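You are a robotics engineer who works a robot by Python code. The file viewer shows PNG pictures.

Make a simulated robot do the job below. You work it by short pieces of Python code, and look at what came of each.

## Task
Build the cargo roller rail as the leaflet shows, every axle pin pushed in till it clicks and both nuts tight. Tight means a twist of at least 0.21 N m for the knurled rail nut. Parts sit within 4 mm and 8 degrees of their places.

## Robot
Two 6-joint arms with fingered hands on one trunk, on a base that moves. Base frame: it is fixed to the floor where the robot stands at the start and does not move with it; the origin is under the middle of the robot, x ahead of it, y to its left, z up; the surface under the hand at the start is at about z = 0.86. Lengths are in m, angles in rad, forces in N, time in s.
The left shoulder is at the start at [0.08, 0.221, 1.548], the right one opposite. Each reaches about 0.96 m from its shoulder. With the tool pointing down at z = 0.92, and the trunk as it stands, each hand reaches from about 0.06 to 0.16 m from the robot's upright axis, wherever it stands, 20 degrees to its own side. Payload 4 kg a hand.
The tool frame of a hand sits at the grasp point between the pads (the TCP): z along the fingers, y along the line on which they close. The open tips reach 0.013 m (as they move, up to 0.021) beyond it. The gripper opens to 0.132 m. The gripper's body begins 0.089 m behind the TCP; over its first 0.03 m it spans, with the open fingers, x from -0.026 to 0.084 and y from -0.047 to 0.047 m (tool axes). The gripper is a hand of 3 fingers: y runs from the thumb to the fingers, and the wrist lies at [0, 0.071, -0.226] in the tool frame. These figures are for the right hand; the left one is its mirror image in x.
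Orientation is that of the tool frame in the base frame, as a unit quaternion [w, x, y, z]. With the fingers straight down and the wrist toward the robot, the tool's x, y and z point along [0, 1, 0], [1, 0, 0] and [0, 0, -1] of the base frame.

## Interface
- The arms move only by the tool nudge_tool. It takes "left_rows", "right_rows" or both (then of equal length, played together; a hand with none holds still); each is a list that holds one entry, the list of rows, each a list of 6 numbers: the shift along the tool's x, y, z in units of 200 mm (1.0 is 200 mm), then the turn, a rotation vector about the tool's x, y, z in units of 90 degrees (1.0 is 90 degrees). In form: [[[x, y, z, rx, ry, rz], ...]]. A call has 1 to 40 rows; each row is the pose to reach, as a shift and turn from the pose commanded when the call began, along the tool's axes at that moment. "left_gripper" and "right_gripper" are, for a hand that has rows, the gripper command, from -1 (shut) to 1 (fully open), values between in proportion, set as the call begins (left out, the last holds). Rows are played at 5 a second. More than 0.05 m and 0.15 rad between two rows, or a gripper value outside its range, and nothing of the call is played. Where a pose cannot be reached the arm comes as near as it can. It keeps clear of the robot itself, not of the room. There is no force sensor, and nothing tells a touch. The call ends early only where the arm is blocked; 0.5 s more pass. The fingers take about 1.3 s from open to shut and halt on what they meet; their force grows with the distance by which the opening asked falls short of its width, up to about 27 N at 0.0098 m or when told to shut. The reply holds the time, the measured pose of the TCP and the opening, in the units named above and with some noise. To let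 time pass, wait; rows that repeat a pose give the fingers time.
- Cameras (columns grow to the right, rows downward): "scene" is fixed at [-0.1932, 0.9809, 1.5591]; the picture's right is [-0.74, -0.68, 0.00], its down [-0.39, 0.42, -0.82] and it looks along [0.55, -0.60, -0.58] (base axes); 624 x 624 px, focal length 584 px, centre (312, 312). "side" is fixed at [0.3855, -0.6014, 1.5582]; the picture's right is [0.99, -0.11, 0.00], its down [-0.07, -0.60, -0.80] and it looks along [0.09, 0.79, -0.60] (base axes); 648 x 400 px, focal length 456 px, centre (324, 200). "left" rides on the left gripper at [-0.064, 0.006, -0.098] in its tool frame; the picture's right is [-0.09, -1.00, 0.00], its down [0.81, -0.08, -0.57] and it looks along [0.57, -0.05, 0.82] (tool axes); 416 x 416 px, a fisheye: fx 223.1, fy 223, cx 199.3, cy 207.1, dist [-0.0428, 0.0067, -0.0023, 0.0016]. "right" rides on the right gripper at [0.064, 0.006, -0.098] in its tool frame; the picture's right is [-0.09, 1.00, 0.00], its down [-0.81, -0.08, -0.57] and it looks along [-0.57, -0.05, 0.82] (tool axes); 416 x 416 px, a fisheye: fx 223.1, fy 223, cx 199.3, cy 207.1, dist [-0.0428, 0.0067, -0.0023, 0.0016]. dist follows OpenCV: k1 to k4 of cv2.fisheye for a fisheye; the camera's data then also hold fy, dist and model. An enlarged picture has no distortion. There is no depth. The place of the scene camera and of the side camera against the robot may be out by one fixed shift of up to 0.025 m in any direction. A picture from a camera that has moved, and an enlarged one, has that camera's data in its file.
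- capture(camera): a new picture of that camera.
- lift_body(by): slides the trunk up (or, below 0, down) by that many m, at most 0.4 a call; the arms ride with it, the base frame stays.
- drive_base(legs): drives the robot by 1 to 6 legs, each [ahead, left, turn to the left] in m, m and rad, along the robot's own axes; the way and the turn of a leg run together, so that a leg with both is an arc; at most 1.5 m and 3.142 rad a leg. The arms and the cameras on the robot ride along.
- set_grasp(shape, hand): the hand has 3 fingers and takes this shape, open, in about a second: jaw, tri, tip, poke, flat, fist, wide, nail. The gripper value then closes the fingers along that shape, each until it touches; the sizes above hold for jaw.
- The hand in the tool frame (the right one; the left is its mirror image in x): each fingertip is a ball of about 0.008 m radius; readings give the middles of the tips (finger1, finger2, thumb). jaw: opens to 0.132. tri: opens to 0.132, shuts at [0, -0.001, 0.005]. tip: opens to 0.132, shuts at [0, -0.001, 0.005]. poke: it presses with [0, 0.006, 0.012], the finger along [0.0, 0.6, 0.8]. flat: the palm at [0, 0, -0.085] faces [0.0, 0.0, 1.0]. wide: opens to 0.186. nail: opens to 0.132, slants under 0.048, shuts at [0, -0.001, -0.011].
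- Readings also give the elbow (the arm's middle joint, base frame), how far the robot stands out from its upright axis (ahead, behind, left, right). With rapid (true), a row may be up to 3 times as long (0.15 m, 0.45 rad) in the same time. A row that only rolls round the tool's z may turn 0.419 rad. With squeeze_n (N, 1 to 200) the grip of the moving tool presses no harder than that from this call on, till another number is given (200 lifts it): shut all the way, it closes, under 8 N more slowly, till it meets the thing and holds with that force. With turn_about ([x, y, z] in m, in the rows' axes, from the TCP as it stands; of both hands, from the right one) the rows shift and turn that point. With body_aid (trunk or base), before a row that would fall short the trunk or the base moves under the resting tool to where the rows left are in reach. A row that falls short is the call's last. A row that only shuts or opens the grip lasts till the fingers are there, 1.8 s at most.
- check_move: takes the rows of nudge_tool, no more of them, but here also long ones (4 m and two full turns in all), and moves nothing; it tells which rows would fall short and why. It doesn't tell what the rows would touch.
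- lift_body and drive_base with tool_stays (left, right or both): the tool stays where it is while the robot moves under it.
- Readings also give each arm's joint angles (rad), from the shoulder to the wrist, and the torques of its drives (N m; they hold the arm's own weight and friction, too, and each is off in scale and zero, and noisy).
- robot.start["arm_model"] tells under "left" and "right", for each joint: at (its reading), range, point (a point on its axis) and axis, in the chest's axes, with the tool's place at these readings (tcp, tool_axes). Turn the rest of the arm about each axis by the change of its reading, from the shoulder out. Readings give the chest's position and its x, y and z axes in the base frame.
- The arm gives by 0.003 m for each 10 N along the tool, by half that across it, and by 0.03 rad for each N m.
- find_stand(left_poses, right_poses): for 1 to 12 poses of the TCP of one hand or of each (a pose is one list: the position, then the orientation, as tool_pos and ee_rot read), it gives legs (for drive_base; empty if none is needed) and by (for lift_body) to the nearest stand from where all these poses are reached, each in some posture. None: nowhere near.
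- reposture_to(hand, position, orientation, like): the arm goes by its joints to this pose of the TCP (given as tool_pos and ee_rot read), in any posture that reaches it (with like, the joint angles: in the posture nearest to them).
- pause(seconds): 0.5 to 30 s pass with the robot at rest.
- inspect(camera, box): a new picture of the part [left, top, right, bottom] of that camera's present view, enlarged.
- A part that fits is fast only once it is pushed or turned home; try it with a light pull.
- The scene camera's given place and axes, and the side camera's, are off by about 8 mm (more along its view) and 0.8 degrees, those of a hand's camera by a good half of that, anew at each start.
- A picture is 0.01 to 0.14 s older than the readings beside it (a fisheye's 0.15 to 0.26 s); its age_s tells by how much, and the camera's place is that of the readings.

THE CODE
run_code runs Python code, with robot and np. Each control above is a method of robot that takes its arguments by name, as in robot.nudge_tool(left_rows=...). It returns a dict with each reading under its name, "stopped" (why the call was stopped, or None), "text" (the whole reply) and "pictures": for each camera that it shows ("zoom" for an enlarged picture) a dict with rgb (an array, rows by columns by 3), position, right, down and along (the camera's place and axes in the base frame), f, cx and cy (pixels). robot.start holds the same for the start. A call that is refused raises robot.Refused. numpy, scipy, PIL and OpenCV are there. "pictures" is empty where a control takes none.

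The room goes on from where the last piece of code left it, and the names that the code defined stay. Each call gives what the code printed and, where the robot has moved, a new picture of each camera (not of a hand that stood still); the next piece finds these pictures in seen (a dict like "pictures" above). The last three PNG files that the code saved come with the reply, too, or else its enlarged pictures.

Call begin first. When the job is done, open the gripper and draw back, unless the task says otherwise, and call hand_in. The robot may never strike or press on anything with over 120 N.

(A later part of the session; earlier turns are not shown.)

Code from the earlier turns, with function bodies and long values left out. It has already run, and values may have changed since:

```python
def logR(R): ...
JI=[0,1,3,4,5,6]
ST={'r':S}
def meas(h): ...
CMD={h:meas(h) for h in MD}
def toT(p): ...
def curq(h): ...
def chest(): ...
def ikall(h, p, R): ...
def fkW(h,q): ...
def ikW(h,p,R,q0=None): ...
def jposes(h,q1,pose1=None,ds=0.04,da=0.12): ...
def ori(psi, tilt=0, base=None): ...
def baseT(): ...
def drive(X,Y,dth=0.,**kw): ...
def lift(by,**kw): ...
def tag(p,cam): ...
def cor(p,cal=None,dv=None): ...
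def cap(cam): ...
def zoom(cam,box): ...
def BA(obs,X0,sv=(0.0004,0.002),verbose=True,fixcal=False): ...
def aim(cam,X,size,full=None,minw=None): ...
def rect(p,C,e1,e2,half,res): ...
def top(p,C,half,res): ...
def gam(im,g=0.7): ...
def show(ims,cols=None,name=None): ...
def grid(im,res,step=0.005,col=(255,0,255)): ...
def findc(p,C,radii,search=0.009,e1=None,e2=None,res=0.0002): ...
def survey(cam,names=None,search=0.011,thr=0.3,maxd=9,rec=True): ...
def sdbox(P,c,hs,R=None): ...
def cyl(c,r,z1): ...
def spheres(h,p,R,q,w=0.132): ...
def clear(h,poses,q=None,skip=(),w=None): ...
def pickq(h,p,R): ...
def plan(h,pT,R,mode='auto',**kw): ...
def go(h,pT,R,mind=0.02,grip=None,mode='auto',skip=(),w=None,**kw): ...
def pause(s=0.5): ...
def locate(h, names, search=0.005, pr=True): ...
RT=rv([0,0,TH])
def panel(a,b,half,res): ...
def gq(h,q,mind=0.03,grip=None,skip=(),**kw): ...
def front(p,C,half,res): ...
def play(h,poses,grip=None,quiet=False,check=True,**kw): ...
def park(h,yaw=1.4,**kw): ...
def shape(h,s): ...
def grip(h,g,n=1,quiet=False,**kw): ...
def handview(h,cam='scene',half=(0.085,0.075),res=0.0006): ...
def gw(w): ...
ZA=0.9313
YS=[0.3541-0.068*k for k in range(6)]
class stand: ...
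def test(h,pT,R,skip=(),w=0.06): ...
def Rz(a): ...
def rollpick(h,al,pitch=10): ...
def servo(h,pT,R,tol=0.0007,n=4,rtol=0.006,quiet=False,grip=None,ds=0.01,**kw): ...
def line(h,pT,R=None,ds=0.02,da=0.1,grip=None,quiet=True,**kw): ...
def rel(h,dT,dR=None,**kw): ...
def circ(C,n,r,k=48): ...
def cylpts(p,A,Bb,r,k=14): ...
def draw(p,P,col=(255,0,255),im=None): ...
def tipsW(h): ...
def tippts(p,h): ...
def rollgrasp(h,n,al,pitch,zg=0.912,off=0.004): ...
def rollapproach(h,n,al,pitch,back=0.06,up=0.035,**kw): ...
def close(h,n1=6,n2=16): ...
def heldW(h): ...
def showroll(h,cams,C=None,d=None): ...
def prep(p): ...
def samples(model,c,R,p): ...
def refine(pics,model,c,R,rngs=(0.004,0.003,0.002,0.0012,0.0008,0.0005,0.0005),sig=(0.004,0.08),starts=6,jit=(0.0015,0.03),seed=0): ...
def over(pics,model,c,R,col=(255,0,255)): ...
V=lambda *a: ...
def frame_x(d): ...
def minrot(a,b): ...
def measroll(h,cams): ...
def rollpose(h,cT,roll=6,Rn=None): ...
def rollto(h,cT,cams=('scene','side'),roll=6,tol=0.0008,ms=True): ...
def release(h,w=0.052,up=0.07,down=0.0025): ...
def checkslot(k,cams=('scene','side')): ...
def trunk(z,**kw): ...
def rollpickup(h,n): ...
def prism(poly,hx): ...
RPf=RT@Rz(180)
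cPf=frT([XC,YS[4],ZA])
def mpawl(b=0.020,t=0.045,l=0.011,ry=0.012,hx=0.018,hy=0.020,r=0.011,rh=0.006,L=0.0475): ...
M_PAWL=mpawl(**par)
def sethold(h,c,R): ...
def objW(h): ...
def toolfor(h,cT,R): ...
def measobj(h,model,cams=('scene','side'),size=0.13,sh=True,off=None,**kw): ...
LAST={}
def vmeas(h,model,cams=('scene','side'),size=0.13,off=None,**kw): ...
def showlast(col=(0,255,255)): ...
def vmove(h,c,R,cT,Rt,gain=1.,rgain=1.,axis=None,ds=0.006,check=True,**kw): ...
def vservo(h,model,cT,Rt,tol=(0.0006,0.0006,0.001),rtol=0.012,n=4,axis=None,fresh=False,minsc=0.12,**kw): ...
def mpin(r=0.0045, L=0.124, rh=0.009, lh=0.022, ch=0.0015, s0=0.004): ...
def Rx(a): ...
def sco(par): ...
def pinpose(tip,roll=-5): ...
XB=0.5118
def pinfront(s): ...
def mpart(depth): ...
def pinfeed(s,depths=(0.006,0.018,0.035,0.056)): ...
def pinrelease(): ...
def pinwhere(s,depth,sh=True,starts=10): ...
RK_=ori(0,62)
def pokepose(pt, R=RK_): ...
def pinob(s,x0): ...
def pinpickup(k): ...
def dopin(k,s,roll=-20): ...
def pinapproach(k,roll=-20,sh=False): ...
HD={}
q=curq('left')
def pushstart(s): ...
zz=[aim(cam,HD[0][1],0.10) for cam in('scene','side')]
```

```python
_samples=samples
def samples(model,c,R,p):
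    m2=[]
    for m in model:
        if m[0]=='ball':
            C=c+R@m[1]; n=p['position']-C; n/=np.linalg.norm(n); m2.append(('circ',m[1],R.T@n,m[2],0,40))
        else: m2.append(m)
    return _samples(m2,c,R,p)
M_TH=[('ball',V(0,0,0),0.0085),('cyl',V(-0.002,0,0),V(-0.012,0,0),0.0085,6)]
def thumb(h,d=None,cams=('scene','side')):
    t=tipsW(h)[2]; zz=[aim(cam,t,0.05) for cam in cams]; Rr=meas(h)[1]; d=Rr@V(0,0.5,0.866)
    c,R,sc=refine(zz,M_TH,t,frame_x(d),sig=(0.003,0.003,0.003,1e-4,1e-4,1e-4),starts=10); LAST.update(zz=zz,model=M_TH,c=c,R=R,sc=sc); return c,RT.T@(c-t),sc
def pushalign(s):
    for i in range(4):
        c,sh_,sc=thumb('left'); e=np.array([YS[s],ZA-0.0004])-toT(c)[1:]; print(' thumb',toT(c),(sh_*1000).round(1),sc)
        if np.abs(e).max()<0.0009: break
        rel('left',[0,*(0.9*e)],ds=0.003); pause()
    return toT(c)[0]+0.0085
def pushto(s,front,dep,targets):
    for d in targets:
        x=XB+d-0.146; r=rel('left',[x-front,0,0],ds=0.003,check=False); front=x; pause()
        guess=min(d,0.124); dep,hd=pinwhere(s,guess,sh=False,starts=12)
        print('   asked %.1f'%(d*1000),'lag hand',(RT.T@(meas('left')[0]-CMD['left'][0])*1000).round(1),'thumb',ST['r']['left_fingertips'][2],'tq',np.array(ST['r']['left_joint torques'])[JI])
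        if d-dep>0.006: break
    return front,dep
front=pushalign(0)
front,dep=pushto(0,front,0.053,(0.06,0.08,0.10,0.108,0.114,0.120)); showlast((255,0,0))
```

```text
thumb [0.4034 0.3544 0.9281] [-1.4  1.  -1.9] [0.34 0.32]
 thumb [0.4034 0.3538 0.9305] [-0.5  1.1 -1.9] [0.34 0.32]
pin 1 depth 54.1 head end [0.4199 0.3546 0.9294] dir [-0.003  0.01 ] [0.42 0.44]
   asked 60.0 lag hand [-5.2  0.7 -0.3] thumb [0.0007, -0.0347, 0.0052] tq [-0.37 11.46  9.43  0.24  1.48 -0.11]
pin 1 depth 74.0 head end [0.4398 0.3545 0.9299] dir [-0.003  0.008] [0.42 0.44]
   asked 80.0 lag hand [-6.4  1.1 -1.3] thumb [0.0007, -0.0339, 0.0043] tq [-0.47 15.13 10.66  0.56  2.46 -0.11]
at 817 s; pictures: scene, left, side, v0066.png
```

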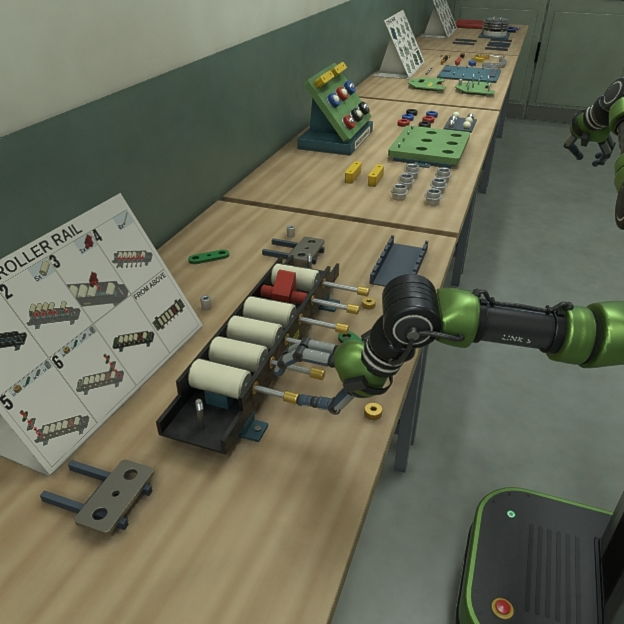

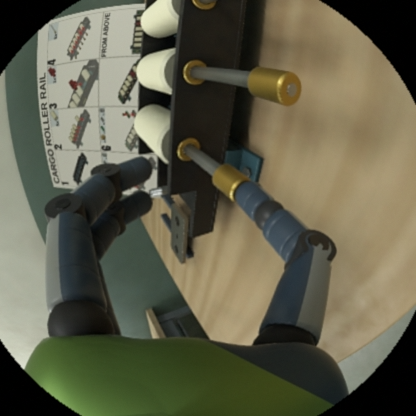

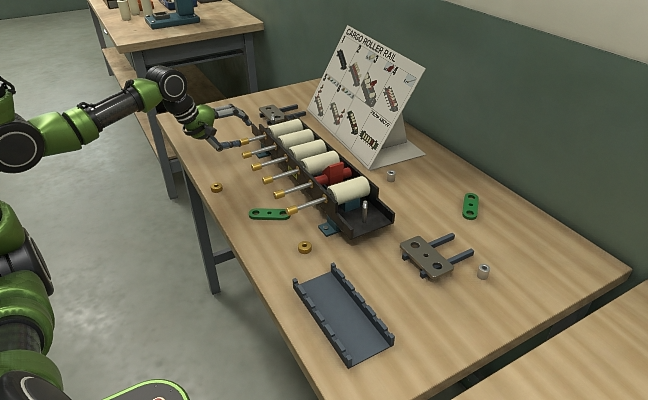

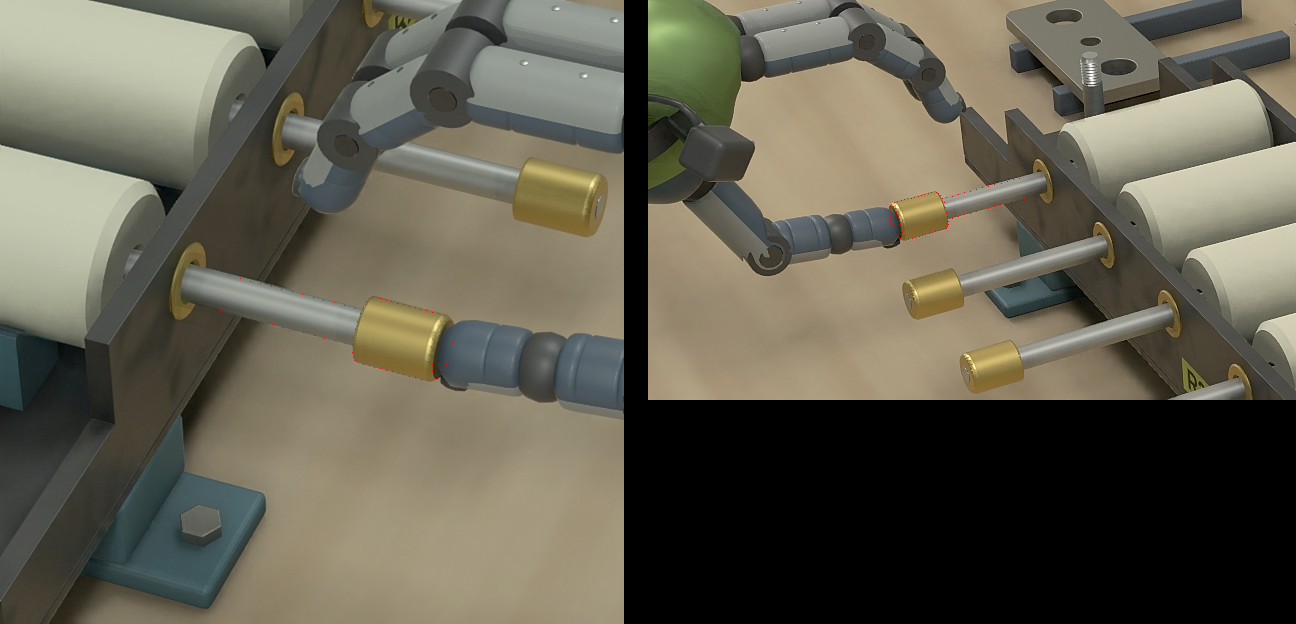

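```python
def pushto(s,front,dep,targets,maxlag=0.013):
    for d in targets:
        x=XB+d-0.146; r=rel('left',[x-front,0,0],ds=0.003,check=False); front=x; pause()
        lag=RT.T@(meas('left')[0]-CMD['left'][0]); guess=min(d+lag[0],0.124); dep,hd=pinwhere(s,guess,sh=False,starts=12)
        print('   asked %.1f'%(d*1000),'lag hand',(lag*1000).round(1),'thumb',ST['r']['left_fingertips'][2],'tq',np.array(ST['r']['left_joint torques'])[JI])
        if d-dep>maxlag: break
    return front,dep
front,dep=pushto(0,front,dep,(0.10,0.112,0.118,0.123,0.127)); showlast((255,0,0))
```

```text
pin 1 depth 93.6 head end [0.4594 0.3539 0.9303] dir [0.002 0.006] [0.45 0.39]
   asked 100.0 lag hand [-5.7 -0.4 -1.3] thumb [0.0001, -0.0343, 0.0039] tq [-0.69 15.13 10.55  0.52  2.35 -0.13]
pin 1 depth 104.9 head end [0.4707 0.3535 0.9306] dir [0.004 0.005] [0.47 0.41]
   asked 112.0 lag hand [-7.  -2.2 -1.2] thumb [0.0001, -0.0343, 0.0039] tq [-1.43 16.35 10.75  0.81  2.46 -0.22]
pin 1 depth 110.0 head end [0.4758 0.3538 0.931 ] dir [0.002 0.002] [0.45 0.39]
   asked 118.0 lag hand [-7.  -1.  -0.4] thumb [0.0001, -0.0343, 0.0039] tq [-0.57 15.86 10.89  0.37  2.31 -0.09]
pin 1 depth 114.5 head end [0.4803 0.3542 0.9308] dir [-0.001  0.003] [0.46 0.44]
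   asked 123.0 lag hand [-8.8 -0.5 -1.4] thumb [0.0001, -0.0343, 0.0039] tq [-0.51 16.06 10.51  0.41  2.29 -0.12]
pin 1 depth 118.9 head end [0.4847 0.3543 0.9308] dir [-0.001  0.003] [0.43 0.38]
   asked 127.0 lag hand [-7.5  0.2 -2.1] thumb [0.0001, -0.0343, 0.0039] tq [-0.14 16.31 10.34  0.29  2.38 -0.07]
at 825 s; pictures: scene, left, side, v0067.png
```

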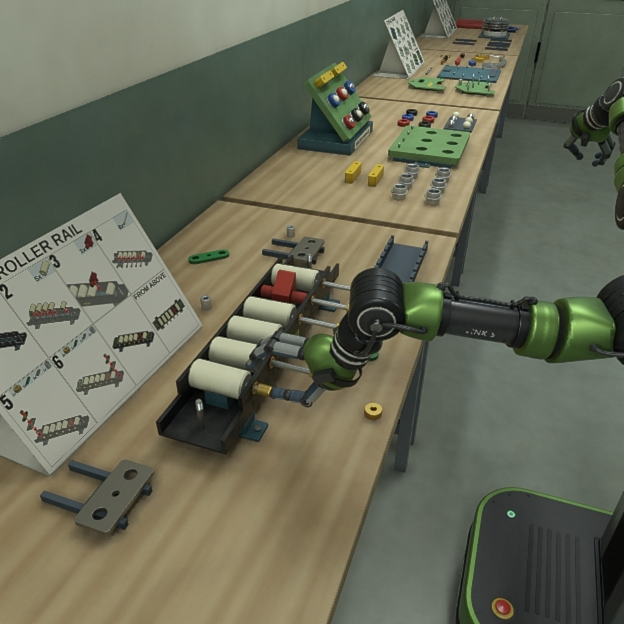

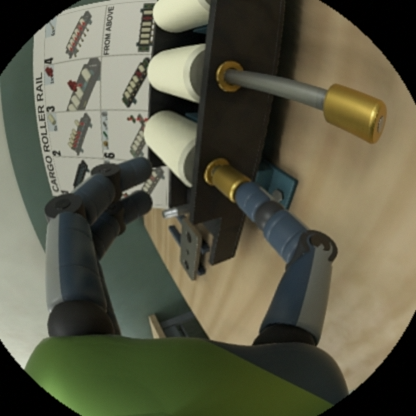

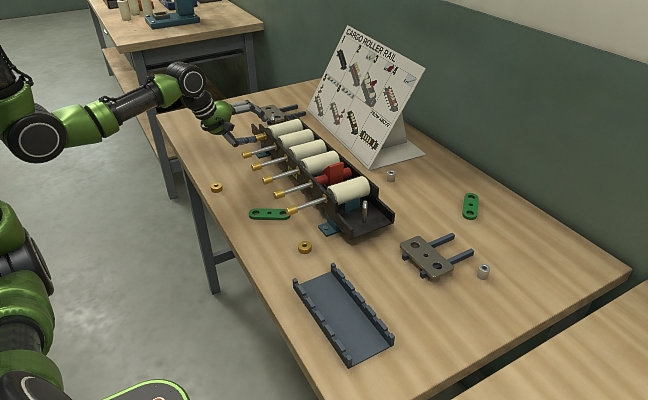

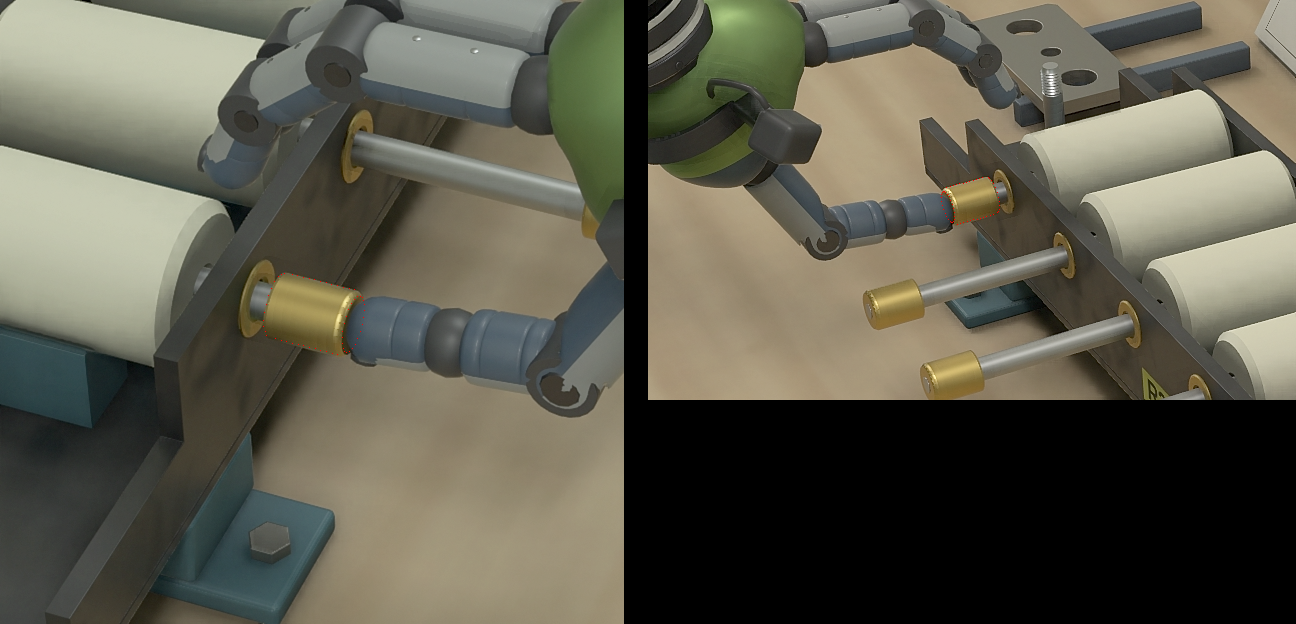

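```python
front,dep=pushto(0,front,dep,(0.129,0.131,0.133,0.135,0.137,0.139),maxlag=0.018); showlast((255,0,0))
```

```text
pin 1 depth 121.4 head end [0.4872 0.3543 0.9308] dir [-0.001  0.003] [0.4  0.36]
   asked 129.0 lag hand [-7.8 -0.7 -1.9] thumb [0.0001, -0.0343, 0.0039] tq [-0.35 16.6  10.56  0.29  2.34 -0.06]
pin 1 depth 124.2 head end [0.49   0.3539 0.931 ] dir [0.001 0.002] [0.37 0.36]
   asked 131.0 lag hand [-6.2 -0.  -0.7] thumb [0.0001, -0.0343, 0.0039] tq [-0.61 15.99 10.4   0.48  2.21 -0.16]
pin 1 depth 124.3 head end [0.4901 0.3541 0.9309] dir [0.    0.003] [0.38 0.39]
   asked 133.0 lag hand [-8.2 -0.6 -1.1] thumb [0.0001, -0.0343, 0.0039] tq [ 0.   16.64 10.76  0.23  2.59 -0.04]
pin 1 depth 124.2 head end [0.49   0.3541 0.9309] dir [0.    0.003] [0.38 0.38]
   asked 135.0 lag hand [-10.5  -0.7  -1.1] thumb [-0.0005, -0.0339, 0.0043] tq [-1.36 18.47 10.15  0.63  2.97 -0.16]
pin 1 depth 124.3 head end [0.4901 0.3542 0.9309] dir [-0.     0.003] [0.37 0.37]
   asked 137.0 lag hand [-12.1  -0.5  -1.3] thumb [-0.0005, -0.0339, 0.0043] tq [-1.32 19.26 10.14  0.36  3.23  0.01]
pin 1 depth 124.3 head end [0.4901 0.3542 0.9309] dir [-0.     0.003] [0.38 0.38]
   asked 139.0 lag hand [-13.7  -0.5  -0.9] thumb [0.0001, -0.0344, 0.0037] tq [-1.15 20.94 10.68  0.63  3.87 -0.07]
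at 831 s; pictures: scene, left, side, v0068.png
```

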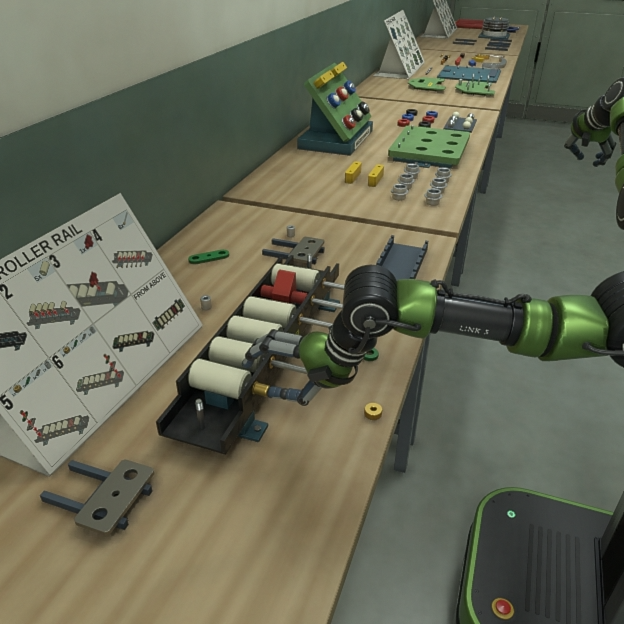

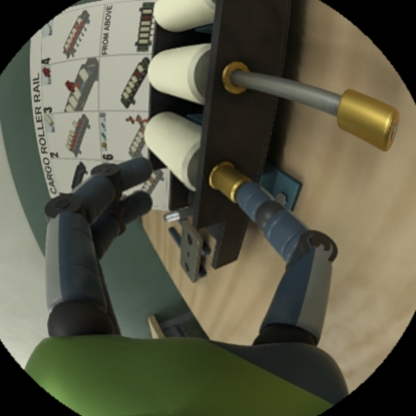

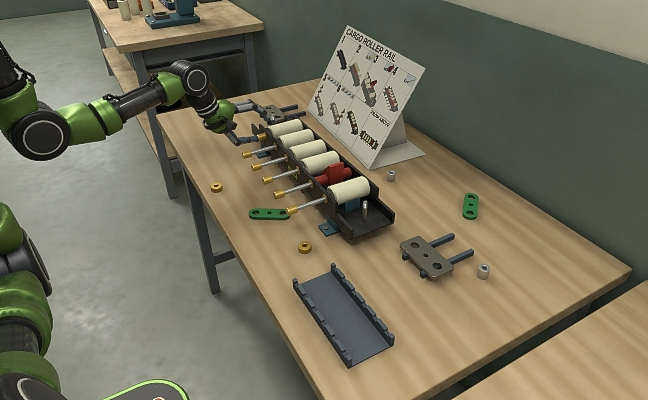

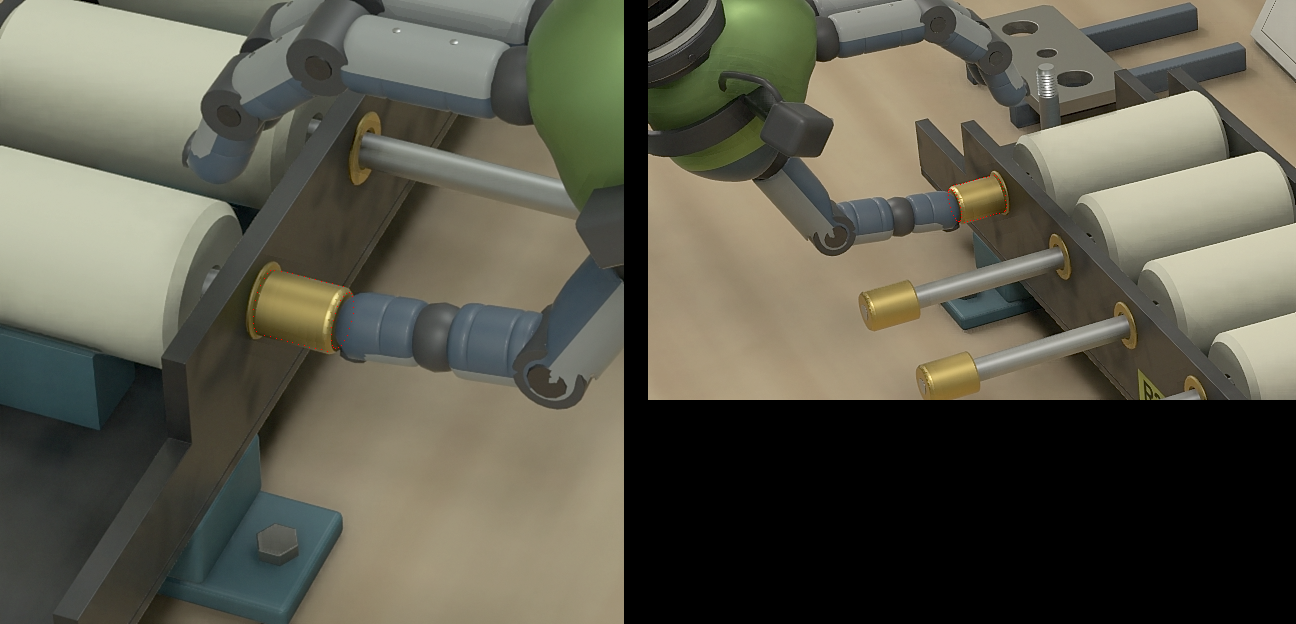

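```python
def pushback(s):
    rel('left',[-0.03,0,0],ds=0.008); pinob(s,0.489); line('left',pokepose([0.395,YS[s],ZA+0.001]),ds=0.02)
def dopush(s):
    hd=HD[s][1]; g=pokepose(toT(hd)-[0.006,0,-0.0025])
    go('left',g+[-0.014,0.0,0.0],RK_,quiet=True,mind=0.005,w=0.05); line('left',g,ds=0.005); pause()
    front=pushalign(s)
    front,dep=pushto(s,front,0.053,(0.075,0.10,0.116,0.126))
    assert dep>0.114
    front,dep=pushto(s,front,dep,(0.133,0.139),maxlag=0.018); showlast((255,0,0)); assert dep>0.1235
    pushback(s)
pushback(0); pause(); pinwhere(0,0.124,sh=False)
dopush(1); dopush(2)
```

```text
pin 1 depth 123.8 head end [0.4896 0.3541 0.931 ] dir [0.    0.002] [0.39 0.32]
 thumb [0.4031 0.2869 0.9321] [-0.6  0.1 -0.7] [0.35 0.33]
 thumb [0.4028 0.2864 0.9295] [ 0.1 -0.2 -0.4] [0.33 0.33]
 thumb [0.4037 0.286  0.9311] [ 0.1 -0.1 -0. ] [0.34 0.32]
pin 2 depth 61.8 head end [0.4276 0.2865 0.9296] dir [-0.003  0.009] [0.43 0.46]
   asked 75.0 lag hand [-11.4  -1.5   1. ] thumb [-0.0009, -0.0349, 0.0036] tq [-0.09 14.49 10.56  0.14  2.94 -0.12]
Traceback (most recent call last):
  File "code81", line 13, in <module>
    dopush(1); dopush(2)
    ~~~~~~^^^
  File "code81", line 9, in dopush
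    assert dep>0.114
           ^^^^^^^^^
AssertionError
at 843 s; pictures: scene, left, side, 2035_zoom.png, 2039_zoom.png, 2041_zoom.png
```

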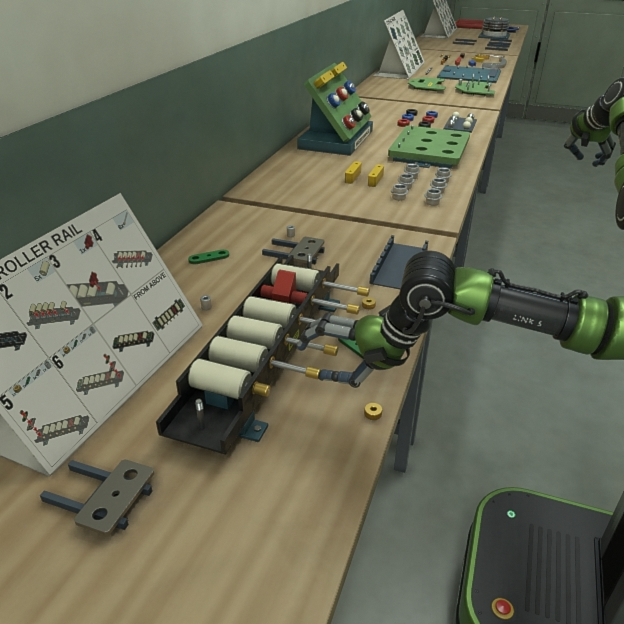

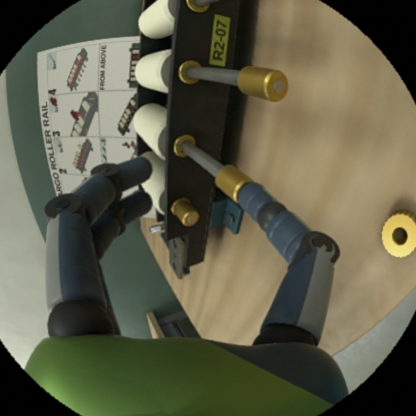

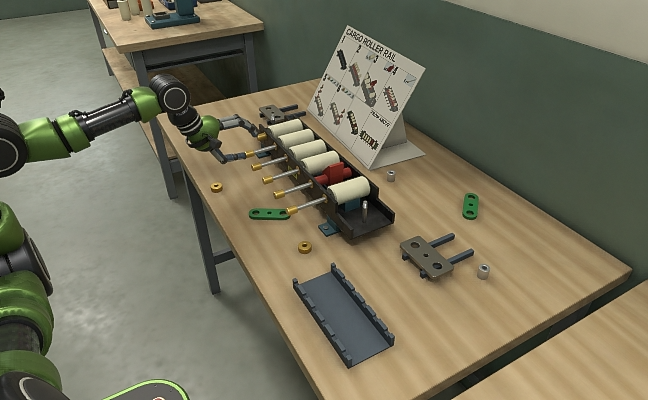

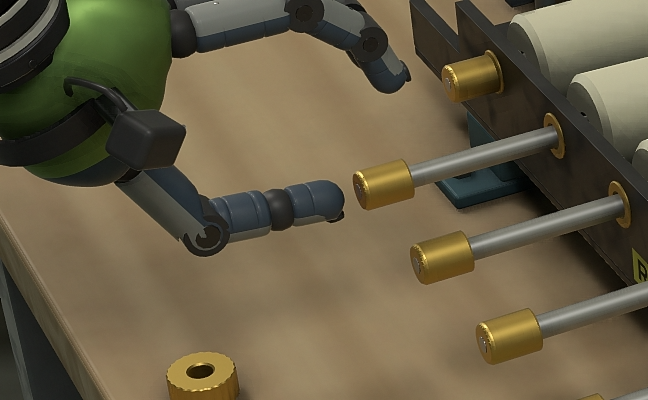

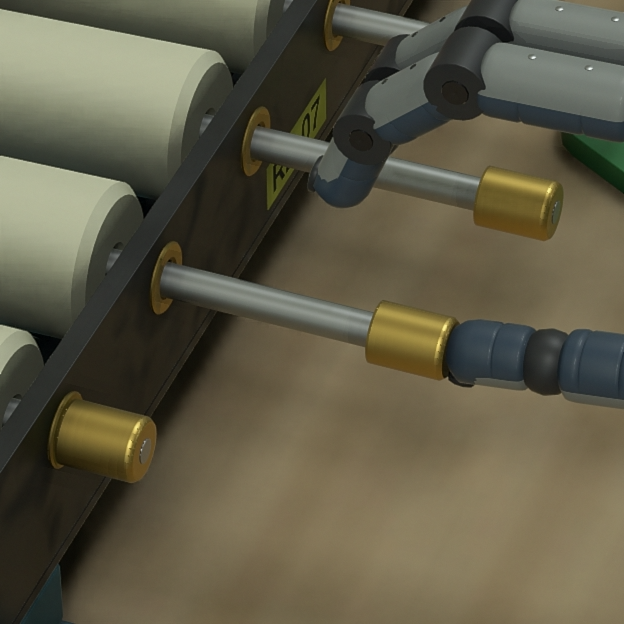

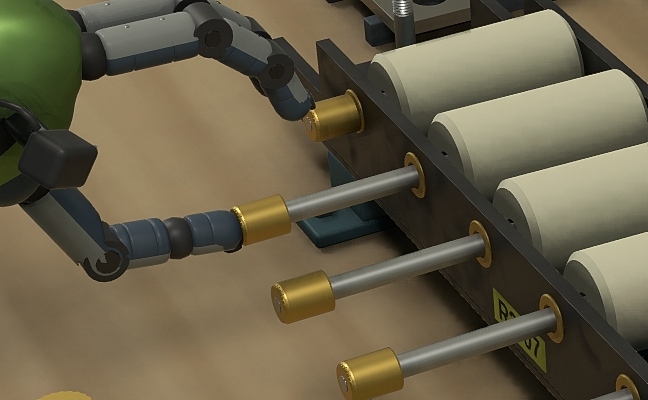

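```python
def pushhome(s,asked,dep,maxlag=0.024):
    front=XB+asked-0.146; last=dep
    for it in range(14):
        rem=0.124-dep
        if rem<0.0002: break
        step=min(0.024,max(0.004,rem-0.004)) if rem>0.008 else max(0.003,rem)
        asked+=step; front,dep=pushto(s,front,dep,(asked,),1)
        if asked-dep>maxlag: showlast((255,0,0)); raise RuntimeError('too stiff asked %.4f dep %.4f'%(asked,dep))
    asked+=0.006; front,dep=pushto(s,front,dep,(asked,),1); showlast((255,0,0)); assert dep>0.1237
pushhome(1,0.075,0.0618); pushback(1)
```

```text
pin 2 depth 90.7 head end [0.4565 0.2861 0.9301] dir [-0.001  0.007] [0.43 0.41]
   asked 99.0 lag hand [-7.6 -0.2 -0.6] thumb [0.0, -0.0341, 0.0033] tq [ 0.48 14.23 10.79 -0.13  2.28 -0.06]
pin 2 depth 113.5 head end [0.4793 0.2863 0.9308] dir [-0.001  0.003] [0.46 0.41]
   asked 123.0 lag hand [-7.8  0.1 -0.8] thumb [0.0, -0.0341, 0.0033] tq [ 0.63 15.84 10.73 -0.23  2.46 -0.06]
pin 2 depth 120.3 head end [0.4861 0.2864 0.9309] dir [-0.002  0.003] [0.43 0.35]
   asked 129.5 lag hand [-8.5  0.5 -0.9] thumb [-0.0003, -0.0351, 0.0043] tq [ 0.97 15.82 10.57 -0.47  2.38  0.04]
pin 2 depth 124.2 head end [0.49   0.2863 0.9309] dir [-0.001  0.003] [0.38 0.37]
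   asked 133.2 lag hand [-7.9 -0.4  0.1] thumb [0.0, -0.0335, 0.0039] tq [ 0.9  16.19 10.53 -0.35  2.48  0.02]
pin 2 depth 124.2 head end [0.49   0.2863 0.9309] dir [-0.001  0.003] [0.39 0.36]
   asked 139.2 lag hand [-12.8   0.2   0.1] thumb [-0.0001, -0.0351, 0.0037] tq [ 0.43 19.63 10.15 -0.21  3.74 -0.01]
at 856 s; pictures: scene, left, side, v0069.png
```

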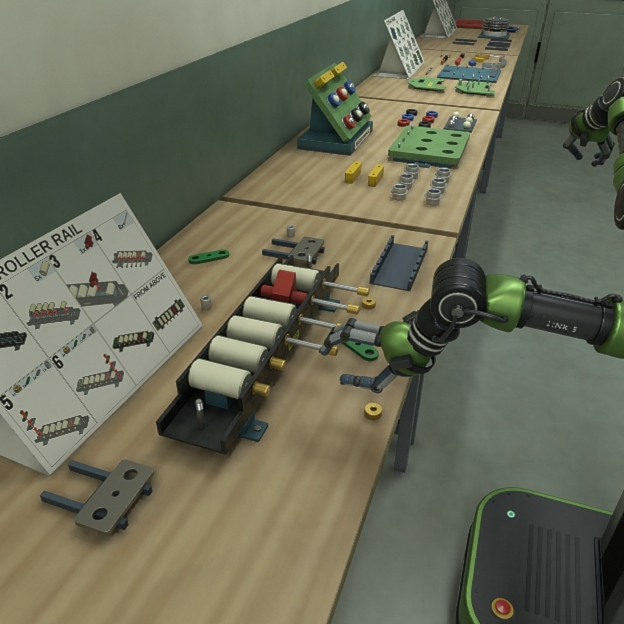

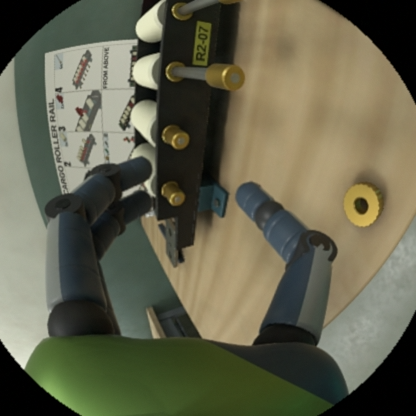

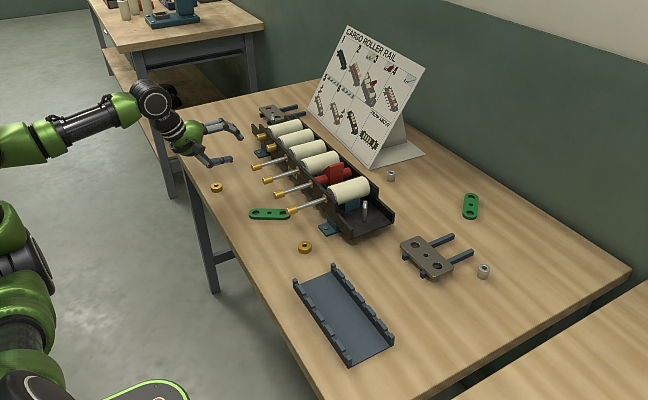

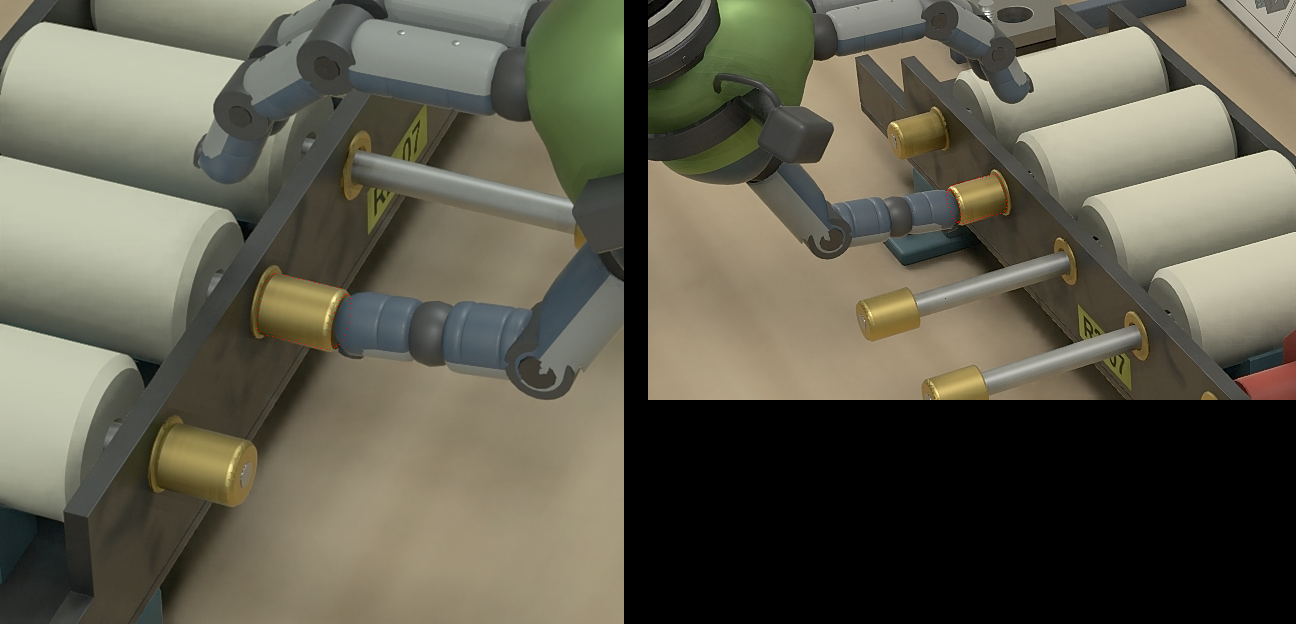

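```python
def dopush(s):
    hd=HD[s][1]; g=pokepose(toT(hd)-[0.006,0,-0.0015])
    go('left',g+[-0.014,0.0,0.0],RK_,quiet=True,mind=0.005,w=0.05); line('left',g,ds=0.005); pause()
    front=pushalign(s)
    front,dep=pushto(s,front,0.053,(0.07,),1); pushhome(s,0.07,dep); pushback(s)
for s in (2,3,4,5): dopush(s)
```

```text
thumb [0.4035 0.2181 0.93  ] [-0.5  0.3  0.3] [0.29 0.34]
 thumb [0.4031 0.2182 0.9303] [-0.4  0.3  0.2] [0.27 0.34]
pin 3 depth 54.6 head end [0.4205 0.2188 0.9289] dir [-0.006  0.015] [0.42 0.44]
   asked 70.0 lag hand [-12.8  -1.   -0. ] thumb [-0.0001, -0.0357, 0.0035] tq [ 2.03 15.73 10.05 -0.96  3.26  0.02]
pin 3 depth 86.0 head end [0.4518 0.2184 0.9303] dir [-0.002  0.006] [0.44 0.43]
   asked 94.0 lag hand [-8.9 -1.  -0.9] thumb [0.0004, -0.0341, 0.0042] tq [ 0.96 14.51 10.79 -0.59  2.42 -0.07]
pin 3 depth 109.5 head end [0.4753 0.2187 0.9307] dir [-0.003  0.004] [0.43 0.39]
   asked 118.0 lag hand [-7.  -1.1  0.8] thumb [0.0004, -0.0341, 0.0042] tq [ 1.61 15.64 10.57 -0.76  2.53 -0.02]
pin 3 depth 119.9 head end [0.4857 0.2184 0.931 ] dir [-0.002  0.003] [0.4  0.37]
   asked 128.5 lag hand [-6.7  0.   0.9] thumb [0.0004, -0.0341, 0.0042] tq [ 1.47 15.85 10.48 -0.71  2.41 -0.03]
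pin 3 depth 124.1 head end [0.4899 0.2183 0.931 ] dir [-0.001  0.002] [0.35 0.38]
   asked 132.6 lag hand [-7.  -1.3 -0.5] thumb [-0.0005, -0.0347, 0.0053] tq [ 2.13 16.45  9.81 -0.93  2.39  0.04]
pin 3 depth 124.2 head end [0.49   0.2184 0.931 ] dir [-0.002  0.003] [0.36 0.39]
   asked 138.6 lag hand [-11.   -1.1  -0.7] thumb [0.0, -0.0353, 0.0037] tq [ 1.09 19.56 10.45 -0.59  3.83 -0.09]
 thumb [0.4036 0.1496 0.9307] [ 0.2  0.4 -0.3] [0.31 0.34]
pin 4 depth 60.8 head end [0.4267 0.1503 0.9298] dir [-0.001  0.009] [0.44 0.43]
   asked 70.0 lag hand [-8.5  0.6  0.6] thumb [-0.0003, -0.0342, 0.0037] tq [ 2.04 13.16  9.69 -1.21  2.2  -0.03]
pin 4 depth 86.9 head end [0.4527 0.1505 0.9303] dir [-0.003  0.006] [0.46 0.4 ]
   asked 94.0 lag hand [-6.3  0.5 -1. ] thumb [-0.0006, -0.0344, 0.0036] tq [ 2.02 14.8  10.61 -1.19  2.36 -0.02]
pin 4 depth 109.0 head end [0.4748 0.1503 0.9309] dir [-0.001  0.003] [0.44 0.38]
   asked 118.0 lag hand [-8.8 -1.4 -1. ] thumb [-0.0006, -0.0344, 0.0036] tq [ 2.21 15.71 10.29 -1.2   2.31 -0.03]
pin 4 depth 121.3 head end [0.4871 0.15   0.9311] dir [0.001 0.002] [0.42 0.35]
   asked 129.0 lag hand [-7.4 -0.8 -0.5] thumb [0.0001, -0.0327, 0.0048] tq [ 1.31 16.09 10.29 -0.89  2.22 -0.14]
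pin 4 depth 123.2 head end [0.489  0.15   0.9311] dir [0.    0.002] [0.37 0.35]
   asked 132.0 lag hand [-8.5 -0.4 -0.8] thumb [-0.0004, -0.034, 0.0051] tq [ 1.5  15.9   9.23 -0.83  2.21 -0.14]
pin 4 depth 124.3 head end [0.4901 0.1501 0.9311] dir [-0.     0.002] [0.37 0.37]
   asked 135.0 lag hand [-9.4 -0.7  1.1] thumb [-0.0005, -0.0356, 0.0034] tq [ 2.67 15.82  9.95 -1.07  2.37 -0.08]
pin 4 depth 124.3 head end [0.4901 0.1502 0.931 ] dir [-0.     0.002] [0.39 0.36]
   asked 141.0 lag hand [-13.2  -0.3   1.3] thumb [-0.0001, -0.0357, 0.0037] tq [ 3.51 20.17 10.15 -1.68  3.77  0.02]
 thumb [0.4019 0.083  0.931 ] [ 0.3  0.3 -0.9] [0.28 0.35]
 thumb [0.4024 0.0811 0.9313] [-0.1 -0.2 -1. ] [0.29 0.34]
 thumb [0.4029 0.0831 0.9303] [-0.1 -0.  -0.1] [0.27 0.35]
 thumb [0.402  0.0819 0.9311] [-0.2 -0.7 -1.4] [0.28 0.34]
pin 5 depth 60.7 head end [0.4265 0.0825 0.9298] dir [-0.002  0.009] [0.45 0.42]
   asked 70.0 lag hand [-9.5 -0.9  1.1] thumb [-0.0003, -0.0355, 0.006] tq [ 2.86 14.25  9.41 -1.65  2.16 -0.07]
pin 5 depth 85.1 head end [0.4509 0.0823 0.9305] dir [-0.001  0.006] [0.42 0.4 ]
   asked 94.0 lag hand [-9.6 -0.1  0.5] thumb [0.0006, -0.0339, 0.0048] tq [ 4.15 16.24  9.87 -1.92  2.29  0.  ]
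pin 5 depth 109.4 head end [0.4752 0.0824 0.931 ] dir [-0.002  0.003] [0.43 0.41]
   asked 118.0 lag hand [-9.1 -0.8 -0.9] thumb [0.0006, -0.0339, 0.0043] tq [ 3.76 15.96  9.42 -1.81  1.94  0.08]
pin 5 depth 120.2 head end [0.486  0.0823 0.9311] dir [-0.001  0.002] [0.41 0.36]
   asked 128.6 lag hand [-8.8 -1.7  1. ] thumb [0.0006, -0.0339, 0.0043] tq [ 2.69 16.19  9.36 -1.39  2.11 -0.1 ]
pin 5 depth 124.1 head end [0.4899 0.0823 0.9311] dir [-0.001  0.002] [0.38 0.34]
   asked 132.4 lag hand [-9.1 -0.   0.5] thumb [0.0006, -0.0339, 0.0043] tq [ 3.02 16.71  9.55 -1.43  2.18 -0.09]
pin 5 depth 124.3 head end [0.4901 0.0823 0.9311] dir [-0.001  0.002] [0.36 0.39]
   asked 138.4 lag hand [-12.8  -0.9   1.2] thumb [-0.0006, -0.0347, 0.003] tq [ 4.02 19.76  9.64 -1.84  3.36 -0.12]
 thumb [0.4013 0.0134 0.9315] [ 1.4 -1.  -1.3] [0.33 0.24]
pin 6 depth 61.2 head end [0.427  0.0142 0.93  ] dir [-0.001  0.007] [0.46 0.43]
   asked 70.0 lag hand [-7.1 -0.1  0. ] thumb [0.0002, -0.0342, 0.0036] tq [ 3.45 15.66  9.84 -1.94  2.01 -0.08]
pin 6 depth 87.3 head end [0.4531 0.0143 0.9304] dir [-0.001  0.006] [0.45 0.43]
   asked 94.0 lag hand [-5.8  0.1 -0.7] thumb [-0.0003, -0.0326, 0.0039] tq [ 3.42 16.74 10.1  -1.92  2.01 -0.06]
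pin 6 depth 107.8 head end [0.4736 0.0141 0.931 ] dir [0.    0.002] [0.38 0.47]
   asked 118.0 lag hand [-10.2  -1.3   0. ] thumb [-0.0004, -0.0339, 0.0047] tq [ 3.84 16.49  9.59 -1.89  1.86 -0.03]
pin 6 depth 121.4 head end [0.4872 0.0142 0.9312] dir [-0.001  0.001] [0.41 0.4 ]
   asked 130.2 lag hand [-9.4 -0.   0.2] thumb [-0.0004, -0.0339, 0.0047] tq [ 3.46 17.45  9.57 -1.77  1.86 -0.07]
pin 6 depth 124.1 head end [0.4899 0.0142 0.9312] dir [-0.     0.001] [0.42 0.33]
   asked 133.2 lag hand [-9.2  0.9  0.1] thumb [-0.0004, -0.0339, 0.0047] tq [ 3.86 18.21  9.72 -1.87  2.01 -0.05]
pin 6 depth 124.2 head end [0.49   0.0142 0.9311] dir [-0.     0.001] [0.42 0.36]
   asked 139.2 lag hand [-13.6   1.2   1.4] thumb [-0.0003, -0.0353, 0.0036] tq [ 5.24 20.85 10.1  -2.35  3.21 -0.11]
at 935 s; pictures: scene, left, side, v0071.png, v0072.png, v0073.png
```

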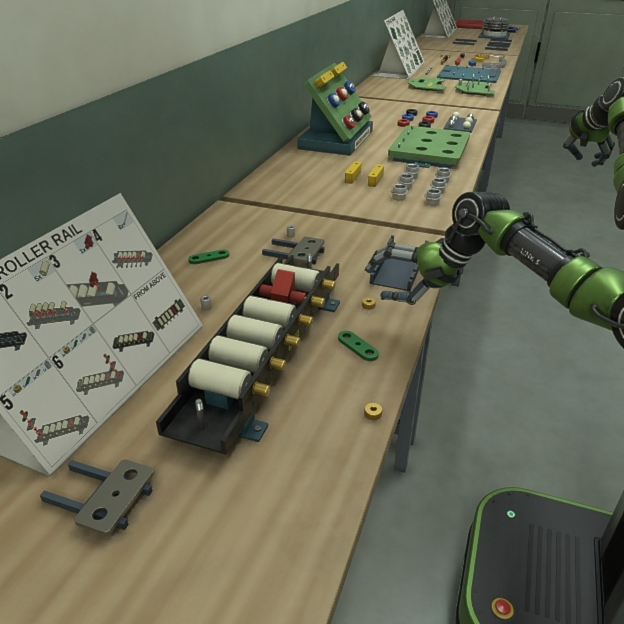

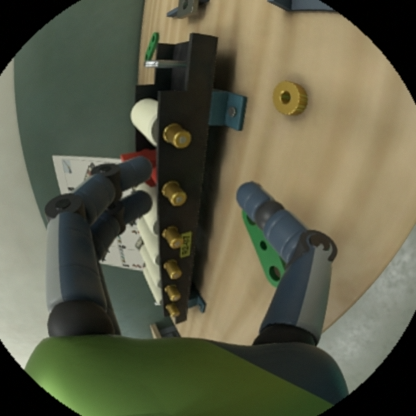

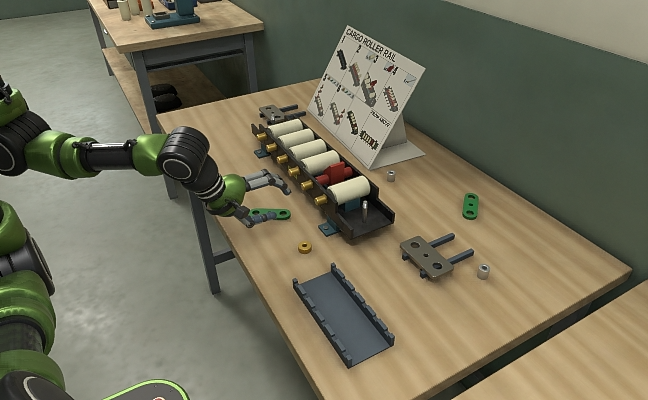

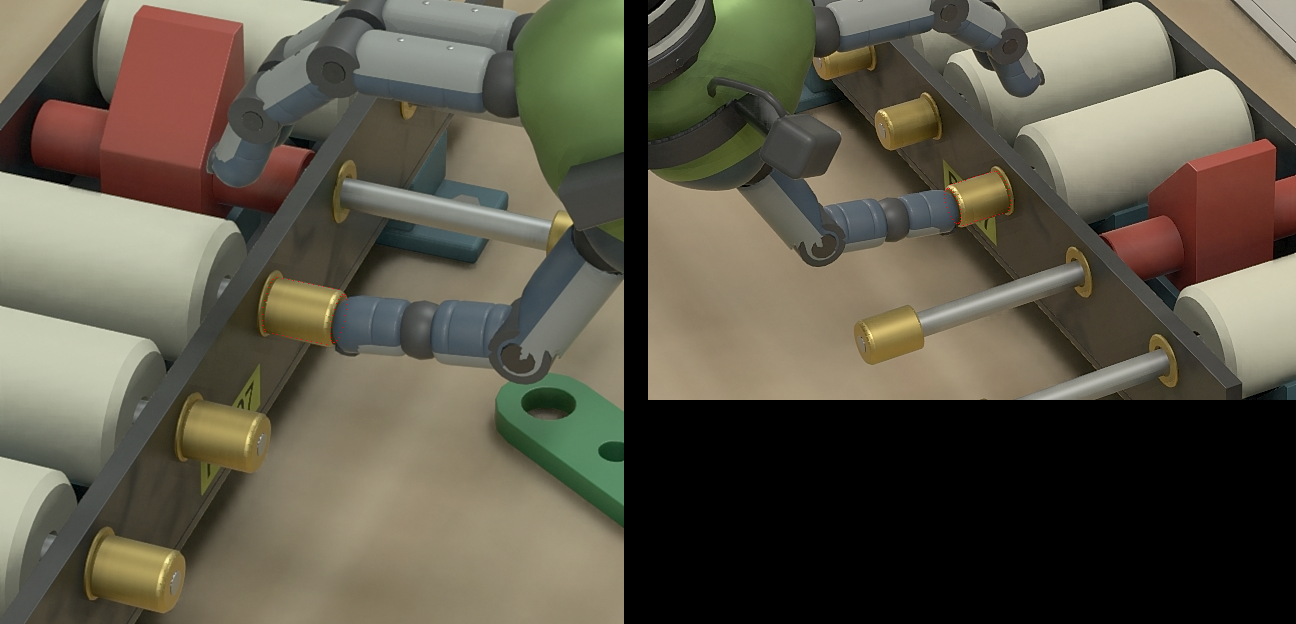

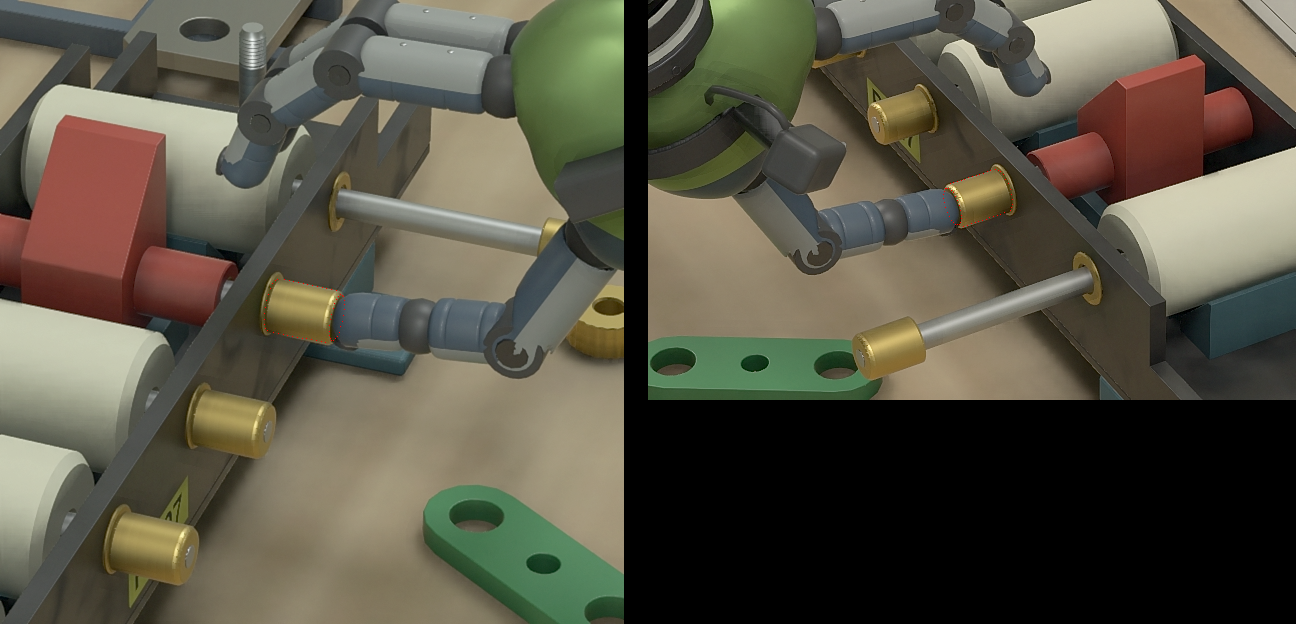

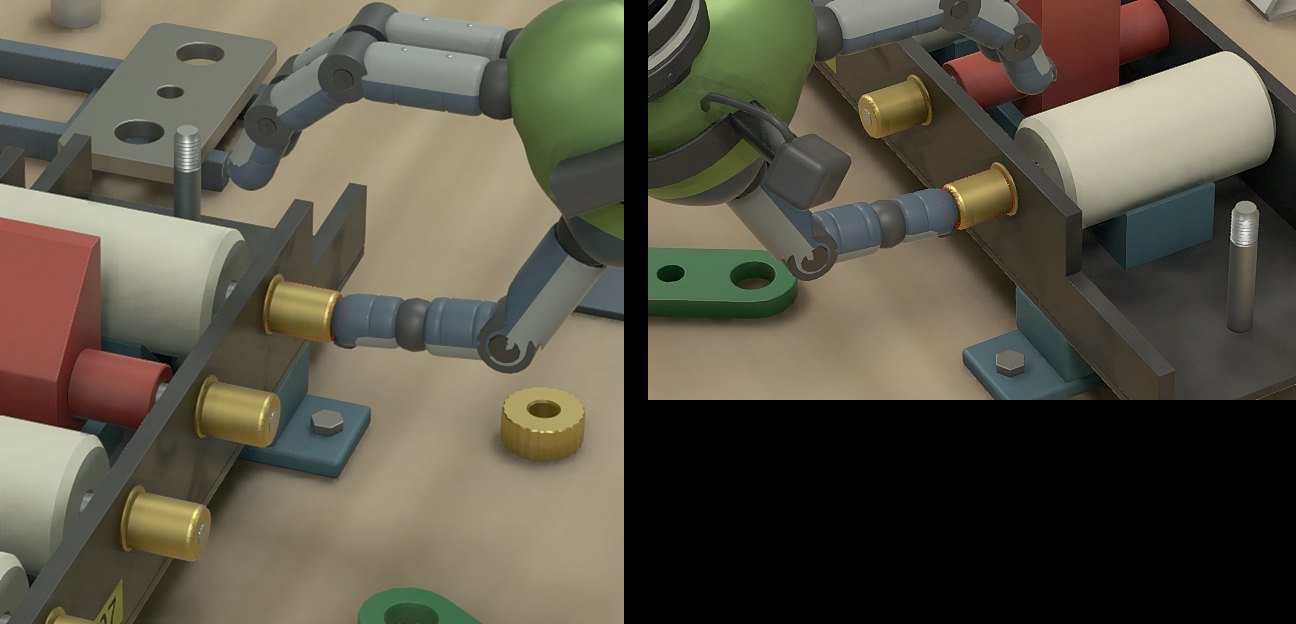

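```python
go('left',pokepose([0.40,0.15,1.02]),RK_,quiet=True); go('left',[0.42,0.45,1.10],ori(-100,25),quiet=True); pause()
for s in range(6): pinwhere(s,0.124,sh=False)
for k in (0,1,2,3,5): o=checkslot(k)
zz=[aim(cam,cPf,0.13) for cam in('scene','side')]; c,R,sc=refine(zz,M_PAWL,cPf,RPf,starts=12,jit=(0.003,0.02)); print((toT(c)-toT(cPf))*1000,logR(R@RPf.T),sc); show(over(zz,M_PAWL,c,R,(0,255,255)))
show(o)
```

```text
pin 1 depth 123.8 head end [0.4896 0.3541 0.931 ] dir [0.    0.002] [0.4  0.33]
pin 2 depth 123.8 head end [0.4896 0.2863 0.931 ] dir [-0.001  0.002] [0.23 0.39]
pin 3 depth 123.8 head end [0.4896 0.2187 0.9308] dir [-0.004  0.004] [0.11 0.44]
pin 4 depth 123.9 head end [0.4897 0.1507 0.9308] dir [-0.004  0.003] [0.07 0.37]
pin 5 depth 123.7 head end [0.4895 0.0823 0.9311] dir [-0.001  0.001] [0.   0.41]
pin 6 depth 123.7 head end [0.4895 0.0143 0.9312] dir [-0.001  0.001] [0.   0.44]
slot 1 off mm [ 0.7 -0.1 -0. ] dir [ 1.     -0.0012  0.0066] [0.27 0.18]
slot 2 off mm [ 3.   0.2 -0.2] dir [ 0.9998 -0.0138  0.013 ] [0.2  0.19]
slot 3 off mm [ 2.9 -0.   0.1] dir [ 1.     -0.0018  0.0064] [0.18 0.18]
slot 4 off mm [ 0.5 -0.1  0.3] dir [ 1.     -0.0008  0.007 ] [0.14 0.21]
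slot 6 off mm [2.8 0.2 0.2] dir [ 0.9999 -0.0059  0.0106] [0.12 0.19]
[ 4.1768 -0.0102 -0.2744] [ 0.0091 -0.0028 -0.0035] [0.21 0.31]
at 941 s; pictures: scene, left, side, v0074.png, v0075.png
```

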